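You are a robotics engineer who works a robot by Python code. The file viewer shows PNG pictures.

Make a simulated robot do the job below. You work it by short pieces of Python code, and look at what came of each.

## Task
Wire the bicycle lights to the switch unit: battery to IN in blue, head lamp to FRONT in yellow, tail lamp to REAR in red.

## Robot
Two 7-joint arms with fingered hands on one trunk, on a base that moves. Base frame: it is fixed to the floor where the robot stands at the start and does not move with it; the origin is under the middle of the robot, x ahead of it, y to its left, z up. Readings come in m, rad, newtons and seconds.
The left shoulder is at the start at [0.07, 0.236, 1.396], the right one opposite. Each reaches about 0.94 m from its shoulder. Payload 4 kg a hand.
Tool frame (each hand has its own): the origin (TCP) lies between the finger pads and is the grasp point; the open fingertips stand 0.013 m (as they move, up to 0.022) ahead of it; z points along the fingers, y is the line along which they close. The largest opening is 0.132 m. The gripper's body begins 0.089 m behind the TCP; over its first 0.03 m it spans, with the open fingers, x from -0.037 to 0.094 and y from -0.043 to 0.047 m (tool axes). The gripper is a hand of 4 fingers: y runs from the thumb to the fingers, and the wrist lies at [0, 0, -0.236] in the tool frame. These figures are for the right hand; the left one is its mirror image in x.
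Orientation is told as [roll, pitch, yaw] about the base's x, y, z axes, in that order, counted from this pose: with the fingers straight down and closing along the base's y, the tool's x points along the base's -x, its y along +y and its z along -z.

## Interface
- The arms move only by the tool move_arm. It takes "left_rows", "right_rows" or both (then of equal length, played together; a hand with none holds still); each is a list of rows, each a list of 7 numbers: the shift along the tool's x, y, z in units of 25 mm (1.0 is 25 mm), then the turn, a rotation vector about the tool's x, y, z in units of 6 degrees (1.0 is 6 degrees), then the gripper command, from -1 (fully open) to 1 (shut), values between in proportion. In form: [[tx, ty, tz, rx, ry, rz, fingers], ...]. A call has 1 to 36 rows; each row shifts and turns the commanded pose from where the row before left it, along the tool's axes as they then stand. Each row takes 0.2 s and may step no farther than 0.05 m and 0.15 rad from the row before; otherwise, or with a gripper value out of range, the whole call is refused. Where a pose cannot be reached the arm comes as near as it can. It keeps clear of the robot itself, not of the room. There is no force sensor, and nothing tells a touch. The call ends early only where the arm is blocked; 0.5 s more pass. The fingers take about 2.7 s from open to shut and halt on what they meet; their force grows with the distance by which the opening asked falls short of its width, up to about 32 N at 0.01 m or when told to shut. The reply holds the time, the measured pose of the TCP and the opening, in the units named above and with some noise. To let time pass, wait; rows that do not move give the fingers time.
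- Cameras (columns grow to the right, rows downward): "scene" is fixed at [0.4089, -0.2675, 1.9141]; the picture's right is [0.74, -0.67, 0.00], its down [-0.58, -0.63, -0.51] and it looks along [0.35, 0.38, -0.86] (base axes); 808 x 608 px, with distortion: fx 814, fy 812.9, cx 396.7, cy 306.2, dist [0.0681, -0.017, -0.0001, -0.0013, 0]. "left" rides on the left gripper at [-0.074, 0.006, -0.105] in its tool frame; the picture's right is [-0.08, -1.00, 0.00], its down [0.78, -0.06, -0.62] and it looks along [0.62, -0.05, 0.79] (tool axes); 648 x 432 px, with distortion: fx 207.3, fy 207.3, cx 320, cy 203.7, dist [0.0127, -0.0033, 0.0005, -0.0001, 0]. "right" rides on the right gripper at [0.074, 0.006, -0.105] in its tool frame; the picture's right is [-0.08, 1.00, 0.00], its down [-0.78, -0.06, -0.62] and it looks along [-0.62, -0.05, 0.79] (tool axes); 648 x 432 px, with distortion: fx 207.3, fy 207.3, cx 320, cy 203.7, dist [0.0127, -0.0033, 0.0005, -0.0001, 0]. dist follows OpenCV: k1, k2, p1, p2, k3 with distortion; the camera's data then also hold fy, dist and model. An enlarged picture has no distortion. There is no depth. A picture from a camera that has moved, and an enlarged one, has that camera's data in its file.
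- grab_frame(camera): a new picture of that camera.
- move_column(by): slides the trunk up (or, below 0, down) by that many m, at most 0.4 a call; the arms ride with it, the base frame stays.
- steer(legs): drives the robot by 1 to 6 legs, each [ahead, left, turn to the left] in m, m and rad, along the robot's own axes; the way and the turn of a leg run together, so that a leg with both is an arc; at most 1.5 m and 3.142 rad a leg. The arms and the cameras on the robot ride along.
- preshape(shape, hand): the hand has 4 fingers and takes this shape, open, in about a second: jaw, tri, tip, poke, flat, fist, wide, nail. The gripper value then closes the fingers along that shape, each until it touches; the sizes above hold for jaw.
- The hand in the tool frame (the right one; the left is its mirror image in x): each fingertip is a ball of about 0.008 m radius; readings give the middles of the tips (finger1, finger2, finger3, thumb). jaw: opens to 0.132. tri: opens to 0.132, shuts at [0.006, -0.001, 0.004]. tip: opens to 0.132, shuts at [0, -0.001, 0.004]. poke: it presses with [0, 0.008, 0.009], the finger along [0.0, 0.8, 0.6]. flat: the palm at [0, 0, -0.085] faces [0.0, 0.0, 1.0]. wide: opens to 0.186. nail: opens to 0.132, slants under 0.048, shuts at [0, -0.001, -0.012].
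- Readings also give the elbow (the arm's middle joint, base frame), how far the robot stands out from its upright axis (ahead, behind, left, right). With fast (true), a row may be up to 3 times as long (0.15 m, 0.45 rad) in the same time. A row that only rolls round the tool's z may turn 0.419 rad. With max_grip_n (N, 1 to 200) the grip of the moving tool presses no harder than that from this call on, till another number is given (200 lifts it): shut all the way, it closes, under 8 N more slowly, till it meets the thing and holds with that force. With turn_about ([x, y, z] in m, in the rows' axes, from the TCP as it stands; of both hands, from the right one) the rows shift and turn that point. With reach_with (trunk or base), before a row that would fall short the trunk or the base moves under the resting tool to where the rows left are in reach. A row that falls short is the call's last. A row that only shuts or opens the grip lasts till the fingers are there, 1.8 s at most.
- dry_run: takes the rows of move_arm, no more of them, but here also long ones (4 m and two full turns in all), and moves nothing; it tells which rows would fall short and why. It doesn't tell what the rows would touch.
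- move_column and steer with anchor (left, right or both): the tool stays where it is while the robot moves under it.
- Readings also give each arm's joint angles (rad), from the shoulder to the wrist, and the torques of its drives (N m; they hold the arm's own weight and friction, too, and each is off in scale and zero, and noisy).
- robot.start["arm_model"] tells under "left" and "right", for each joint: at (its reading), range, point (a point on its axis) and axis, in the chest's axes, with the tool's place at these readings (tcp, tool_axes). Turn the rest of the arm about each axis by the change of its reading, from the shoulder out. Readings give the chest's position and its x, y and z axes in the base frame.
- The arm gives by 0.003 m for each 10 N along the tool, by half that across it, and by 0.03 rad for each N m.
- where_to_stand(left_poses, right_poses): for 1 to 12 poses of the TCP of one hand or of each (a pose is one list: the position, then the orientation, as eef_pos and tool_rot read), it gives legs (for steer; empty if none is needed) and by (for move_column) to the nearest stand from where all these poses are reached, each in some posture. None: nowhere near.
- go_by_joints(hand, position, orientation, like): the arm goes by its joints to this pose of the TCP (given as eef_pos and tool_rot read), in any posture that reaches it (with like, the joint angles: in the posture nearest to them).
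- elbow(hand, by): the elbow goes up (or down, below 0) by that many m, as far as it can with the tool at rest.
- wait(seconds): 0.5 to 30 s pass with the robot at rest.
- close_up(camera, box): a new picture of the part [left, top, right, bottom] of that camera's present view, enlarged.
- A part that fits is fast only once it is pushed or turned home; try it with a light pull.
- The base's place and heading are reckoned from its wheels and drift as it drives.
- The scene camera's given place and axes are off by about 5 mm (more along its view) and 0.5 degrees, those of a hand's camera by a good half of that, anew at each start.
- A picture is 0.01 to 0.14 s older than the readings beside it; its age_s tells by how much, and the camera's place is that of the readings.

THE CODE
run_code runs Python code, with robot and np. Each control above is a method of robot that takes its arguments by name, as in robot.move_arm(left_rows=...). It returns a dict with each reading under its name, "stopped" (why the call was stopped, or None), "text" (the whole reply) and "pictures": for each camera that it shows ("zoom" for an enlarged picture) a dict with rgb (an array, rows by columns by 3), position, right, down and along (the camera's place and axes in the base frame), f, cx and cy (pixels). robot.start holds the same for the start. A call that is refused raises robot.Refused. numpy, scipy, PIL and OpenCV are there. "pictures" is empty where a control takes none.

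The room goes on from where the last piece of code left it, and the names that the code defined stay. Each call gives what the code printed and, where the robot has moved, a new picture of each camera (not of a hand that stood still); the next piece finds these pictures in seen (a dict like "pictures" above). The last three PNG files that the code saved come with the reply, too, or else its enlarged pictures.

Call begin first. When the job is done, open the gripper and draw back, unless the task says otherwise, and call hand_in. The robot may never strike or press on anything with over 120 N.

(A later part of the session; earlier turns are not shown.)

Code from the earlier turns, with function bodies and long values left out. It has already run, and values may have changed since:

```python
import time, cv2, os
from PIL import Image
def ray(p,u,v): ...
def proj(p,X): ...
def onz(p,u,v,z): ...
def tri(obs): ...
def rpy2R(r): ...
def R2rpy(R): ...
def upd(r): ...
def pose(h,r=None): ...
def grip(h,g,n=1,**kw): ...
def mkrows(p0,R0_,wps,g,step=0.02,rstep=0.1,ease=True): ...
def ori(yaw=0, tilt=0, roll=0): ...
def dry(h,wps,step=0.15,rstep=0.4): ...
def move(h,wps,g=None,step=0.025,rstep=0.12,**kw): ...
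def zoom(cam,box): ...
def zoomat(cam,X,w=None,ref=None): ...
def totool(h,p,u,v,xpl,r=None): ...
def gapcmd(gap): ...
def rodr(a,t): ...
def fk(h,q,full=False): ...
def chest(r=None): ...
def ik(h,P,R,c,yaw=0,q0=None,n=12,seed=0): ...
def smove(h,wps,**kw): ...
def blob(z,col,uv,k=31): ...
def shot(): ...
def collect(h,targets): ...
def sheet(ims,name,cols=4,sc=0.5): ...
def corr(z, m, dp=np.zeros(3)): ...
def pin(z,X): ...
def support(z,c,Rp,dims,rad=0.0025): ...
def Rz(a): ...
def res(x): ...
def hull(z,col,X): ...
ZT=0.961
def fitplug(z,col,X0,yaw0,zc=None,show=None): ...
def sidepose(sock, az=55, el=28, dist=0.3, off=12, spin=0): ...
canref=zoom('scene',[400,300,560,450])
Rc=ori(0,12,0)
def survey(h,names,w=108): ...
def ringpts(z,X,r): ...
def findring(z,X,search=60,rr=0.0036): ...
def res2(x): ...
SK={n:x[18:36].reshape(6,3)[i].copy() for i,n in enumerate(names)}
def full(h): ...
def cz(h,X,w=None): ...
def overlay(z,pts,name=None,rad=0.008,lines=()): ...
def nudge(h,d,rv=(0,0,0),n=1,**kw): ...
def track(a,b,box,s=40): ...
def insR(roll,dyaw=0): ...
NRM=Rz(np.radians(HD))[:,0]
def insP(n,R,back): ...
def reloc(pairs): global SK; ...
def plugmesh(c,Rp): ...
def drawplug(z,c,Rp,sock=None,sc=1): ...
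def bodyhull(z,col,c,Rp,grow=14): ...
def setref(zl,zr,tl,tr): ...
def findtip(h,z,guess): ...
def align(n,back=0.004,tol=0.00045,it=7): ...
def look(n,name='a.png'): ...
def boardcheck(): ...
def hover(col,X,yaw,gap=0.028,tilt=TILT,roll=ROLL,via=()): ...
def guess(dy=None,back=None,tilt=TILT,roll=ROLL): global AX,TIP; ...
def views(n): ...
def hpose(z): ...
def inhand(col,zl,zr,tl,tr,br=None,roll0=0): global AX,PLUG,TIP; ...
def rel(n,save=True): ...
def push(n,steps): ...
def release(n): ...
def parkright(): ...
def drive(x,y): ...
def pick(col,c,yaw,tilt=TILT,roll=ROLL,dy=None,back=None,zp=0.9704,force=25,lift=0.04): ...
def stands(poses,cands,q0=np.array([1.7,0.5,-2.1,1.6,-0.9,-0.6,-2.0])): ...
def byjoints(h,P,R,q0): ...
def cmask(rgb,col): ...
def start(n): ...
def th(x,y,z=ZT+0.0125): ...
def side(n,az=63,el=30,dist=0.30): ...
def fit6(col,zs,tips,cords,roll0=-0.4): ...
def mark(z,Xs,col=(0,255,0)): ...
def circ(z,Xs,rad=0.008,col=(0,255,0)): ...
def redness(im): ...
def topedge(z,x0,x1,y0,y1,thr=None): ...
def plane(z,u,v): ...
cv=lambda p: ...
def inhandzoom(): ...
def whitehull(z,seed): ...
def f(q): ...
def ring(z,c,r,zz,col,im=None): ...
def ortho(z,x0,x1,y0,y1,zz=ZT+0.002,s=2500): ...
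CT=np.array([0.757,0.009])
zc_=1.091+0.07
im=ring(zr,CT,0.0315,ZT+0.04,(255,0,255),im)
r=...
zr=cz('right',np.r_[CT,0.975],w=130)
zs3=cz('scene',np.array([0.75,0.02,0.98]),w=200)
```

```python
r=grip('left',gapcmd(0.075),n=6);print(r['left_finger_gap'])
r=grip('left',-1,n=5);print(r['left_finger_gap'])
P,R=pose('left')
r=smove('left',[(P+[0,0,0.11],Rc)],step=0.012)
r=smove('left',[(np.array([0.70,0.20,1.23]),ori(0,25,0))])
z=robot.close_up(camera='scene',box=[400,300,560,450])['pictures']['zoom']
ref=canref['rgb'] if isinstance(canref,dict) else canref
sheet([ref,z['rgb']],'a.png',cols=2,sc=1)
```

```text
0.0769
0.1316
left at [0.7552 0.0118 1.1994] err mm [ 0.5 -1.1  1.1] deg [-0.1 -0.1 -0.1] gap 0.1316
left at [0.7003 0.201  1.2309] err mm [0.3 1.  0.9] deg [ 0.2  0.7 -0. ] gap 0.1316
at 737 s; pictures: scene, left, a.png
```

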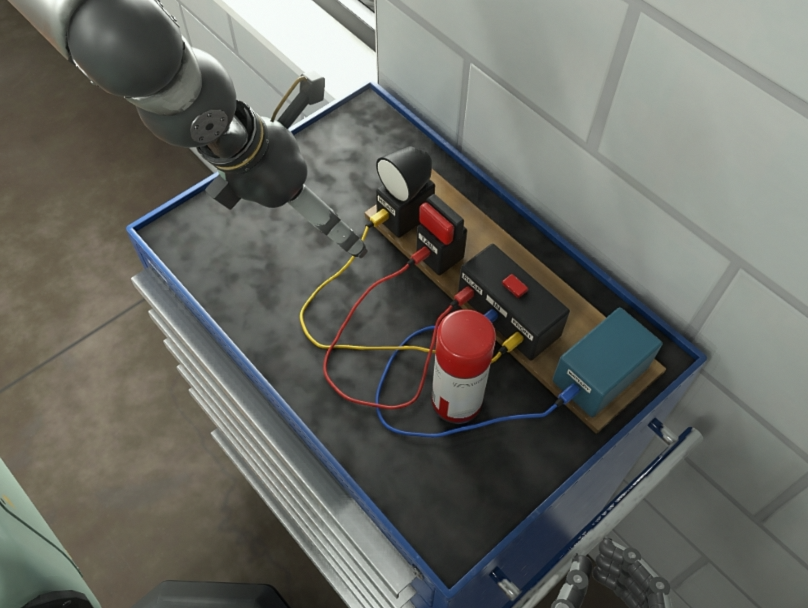

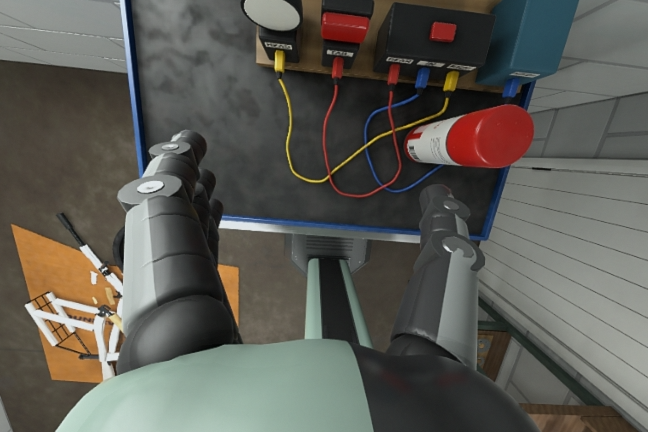

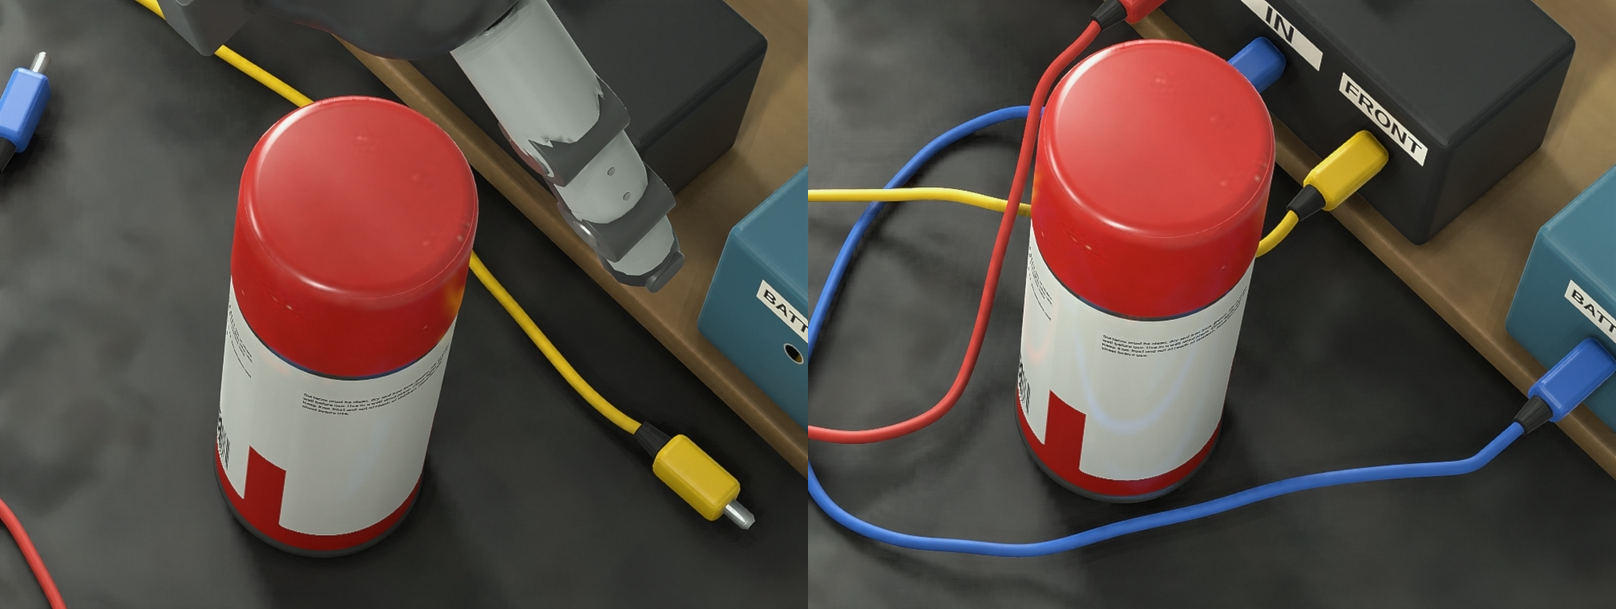

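```python
ims=[]
for y,ns in ((0.22,('head','tail')),(0.06,('rear','in','front')),(-0.07,('bat',))):
    smove('left',[(np.array([0.835,y,1.20]),ori(0,35,0))])
    for n_ in ns: ims.append(cz('left',SK[n_]-0.01*NRM,w=70)['rgb'])
sheet(ims,'a.png',cols=3,sc=0.8)
smove('left',[(np.array([0.72,0.10,1.24]),ori(0,30,0)),(np.array([0.64,0.33,1.24]),ori(0,25,0))])
s0=robot.start['pictures']['scene']['rgb'];s1=robot.grab_frame(camera='scene')['pictures']['scene']['rgb']
sheet([s0,s1],'b.png',cols=2,sc=1)
sheet([cv2.resize(s[235:345,455:585],None,fx=5,fy=5,interpolation=cv2.INTER_CUBIC) for s in (s0,s1)],'c.png',cols=2,sc=1)
```

```text
left at [0.8338 0.2211 1.1997] err mm [-1.2  1.1 -0.3] deg [ 0.1 -0.2  0.2] gap 0.1316
left at [0.8368 0.0586 1.2004] err mm [ 1.8 -1.4  0.4] deg [-0.1 -0.3  0.2] gap 0.1316
left at [ 0.8342 -0.0688  1.2012] err mm [-0.8  1.2  1.2] deg [-0.  -0.2 -0.3] gap 0.1316
NOT MOVED: left hand would fall short: row 10 (row 10: joint 4, 5 at its end (1 is at the shoulder); short by 0.013 m and 0.0 rad; the last pose is in reach with the trunk moved by -0.05 m; with reach_with the robot looks for a place from which the rows are in reach)
left fingertips at the last pose, as now bent (base frame): [[0.662, 0.403, 1.245], [0.641, 0.403, 1.236], [0.62, 0.402, 1.226], [0.641, 0.254, 1.237]]
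Traceback (most recent call last):
  File "code161", line 6, in <module>
    smove('left',[(np.array([0.72,0.10,1.24]),ori(0,30,0)),(np.array([0.64,0.33,1.24]),ori(0,25,0))])
    ~~~~~^^^^^^^^^^^^^^^^^^^^^^^^^^^^^^^^^^^^^^^^^^^^^^^^^^^^^^^^^^^^^^^^^^^^^^^^^^^^^^^^^^^^^^^^^^^^
  File "code18", line 4, in smove
    print('NOT MOVED:',t);raise RuntimeError('reach')
                          ^^^^^^^^^^^^^^^^^^^^^^^^^^^
RuntimeError: reach
at 743 s; pictures: scene, left, a.png
```

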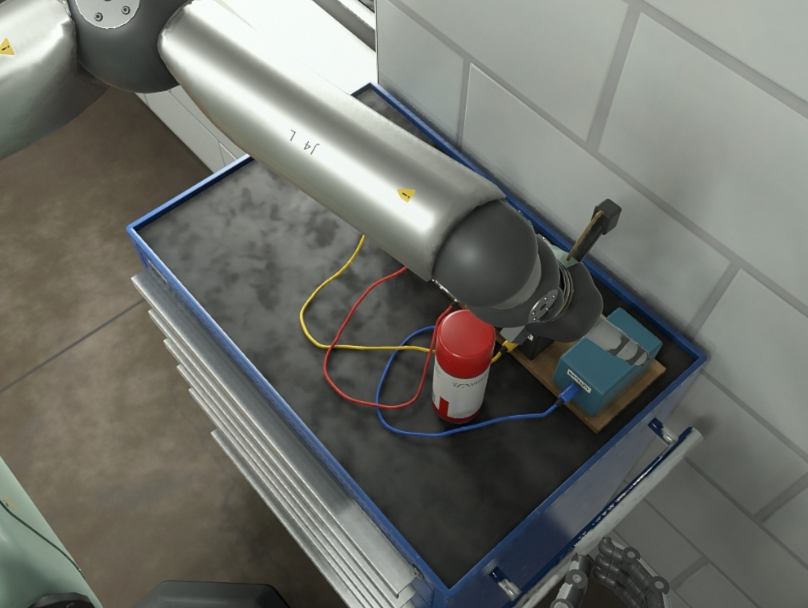

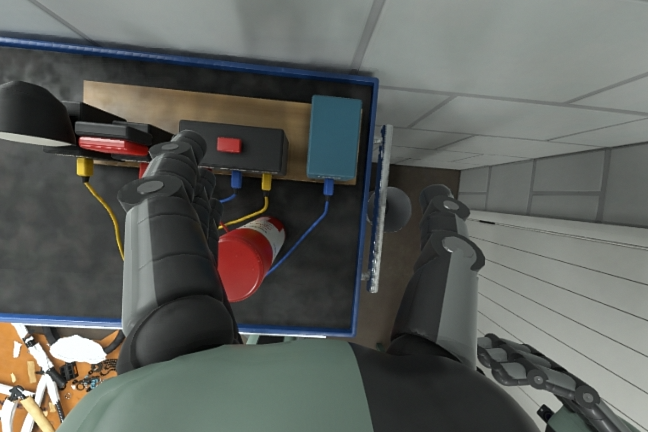

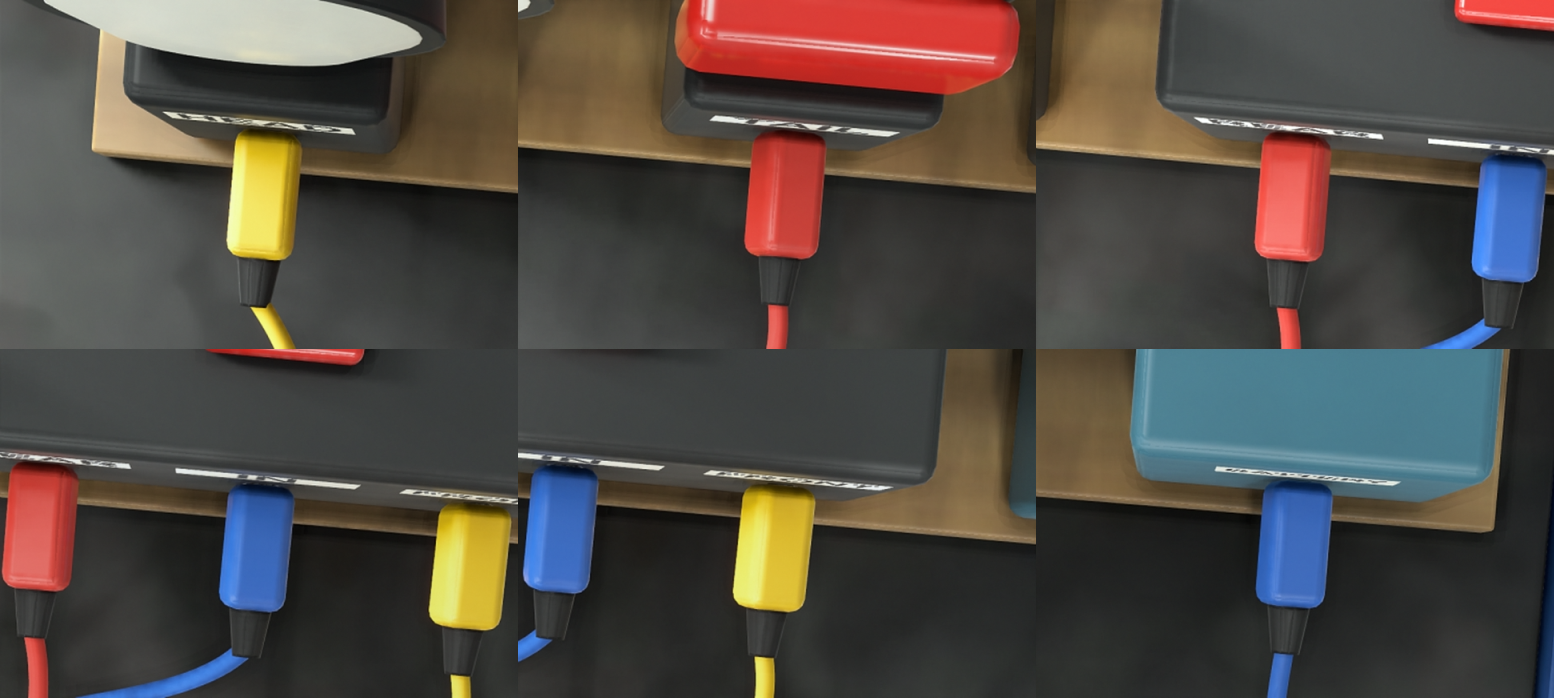

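```python
smove('left',[(np.array([0.82,0.10,1.21]),ori(0,35,0)),(np.array([0.73,0.24,1.21]),ori(0,28,0))])
drive(-0.03,0.08)
grip('right',-1,n=3)
r=robot.wait(seconds=2);print(r['left_finger_gap'],r['right_finger_gap'],r['left_eef_pos'],r['right_eef_pos'])
s0=robot.start['pictures']['scene']['rgb'];s1=robot.grab_frame(camera='scene')['pictures']['scene']['rgb']
sheet([s0,s1],'b.png',cols=2,sc=1)
sheet([cv2.resize(s[235:345,455:585],None,fx=5,fy=5,interpolation=cv2.INTER_CUBIC) for s in (s0,s1)],'c.png',cols=2,sc=1)
```

```text
left at [0.7305 0.2383 1.211 ] err mm [ 0.5 -1.7  1. ] deg [-0.1  0.2  0.1] gap 0.1316
base [-0.0388, 0.0819, 0.004] [0.4902, 0.2396, 1.2114] [0.4277, -0.2471, 1.1381]
0.1316 0.1319 [0.4927, 0.2405, 1.2095] [0.4297, -0.2473, 1.1376]
at 753 s; pictures: scene, right, left, b.png, c.png
```

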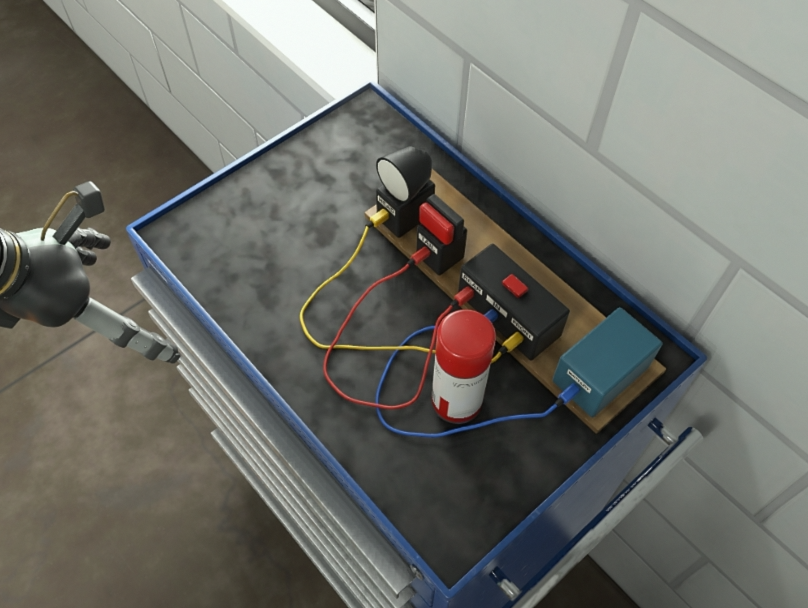

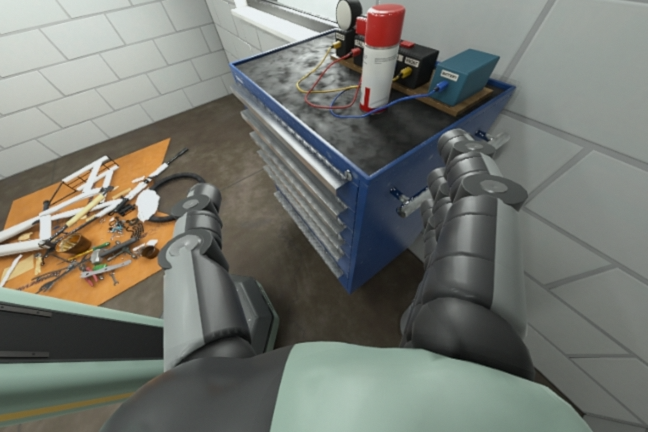

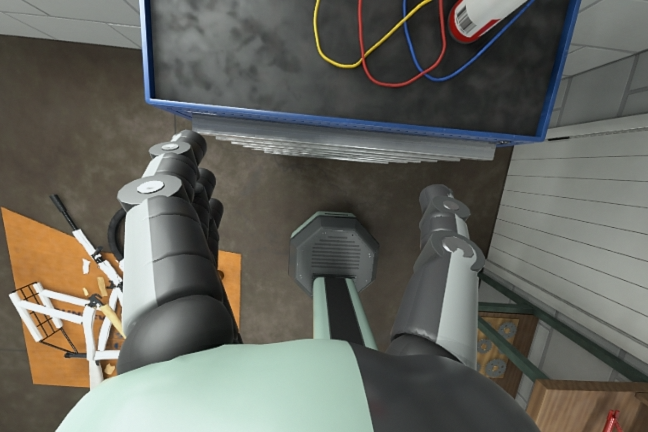

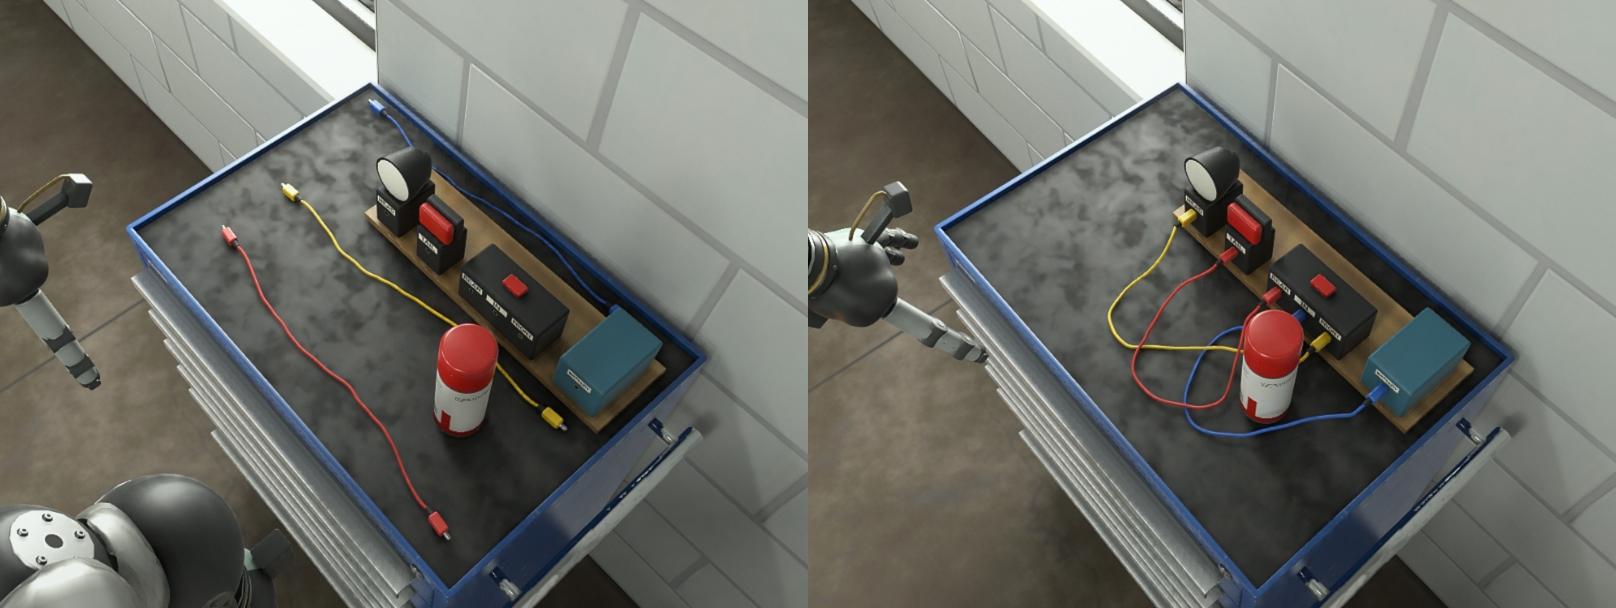

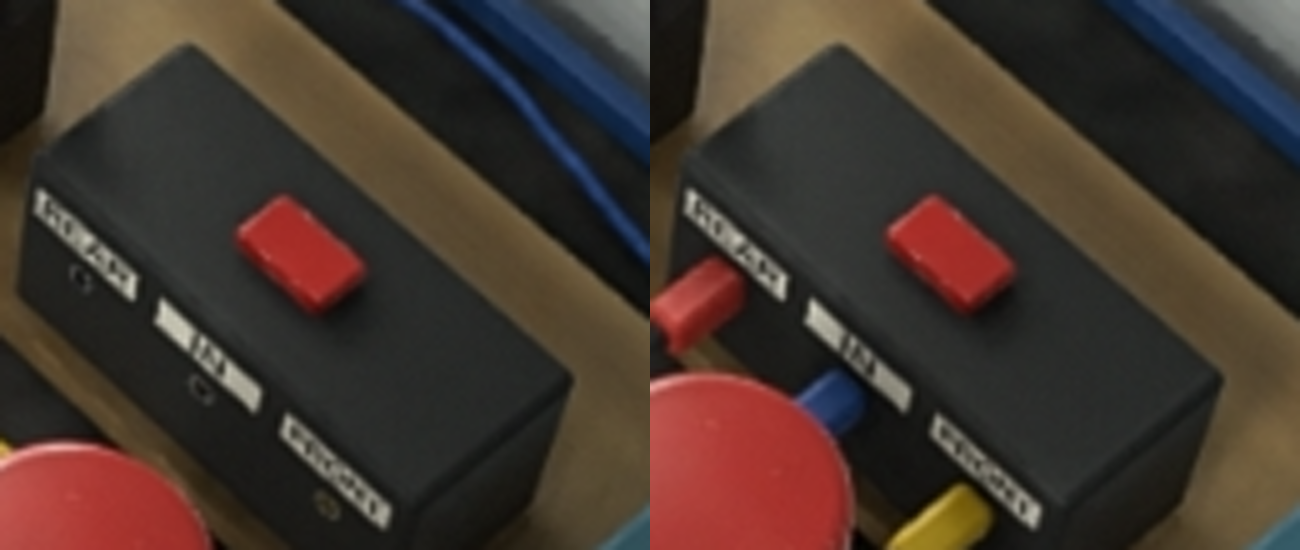

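Request:
hand_in()

```text
Handed in.
```

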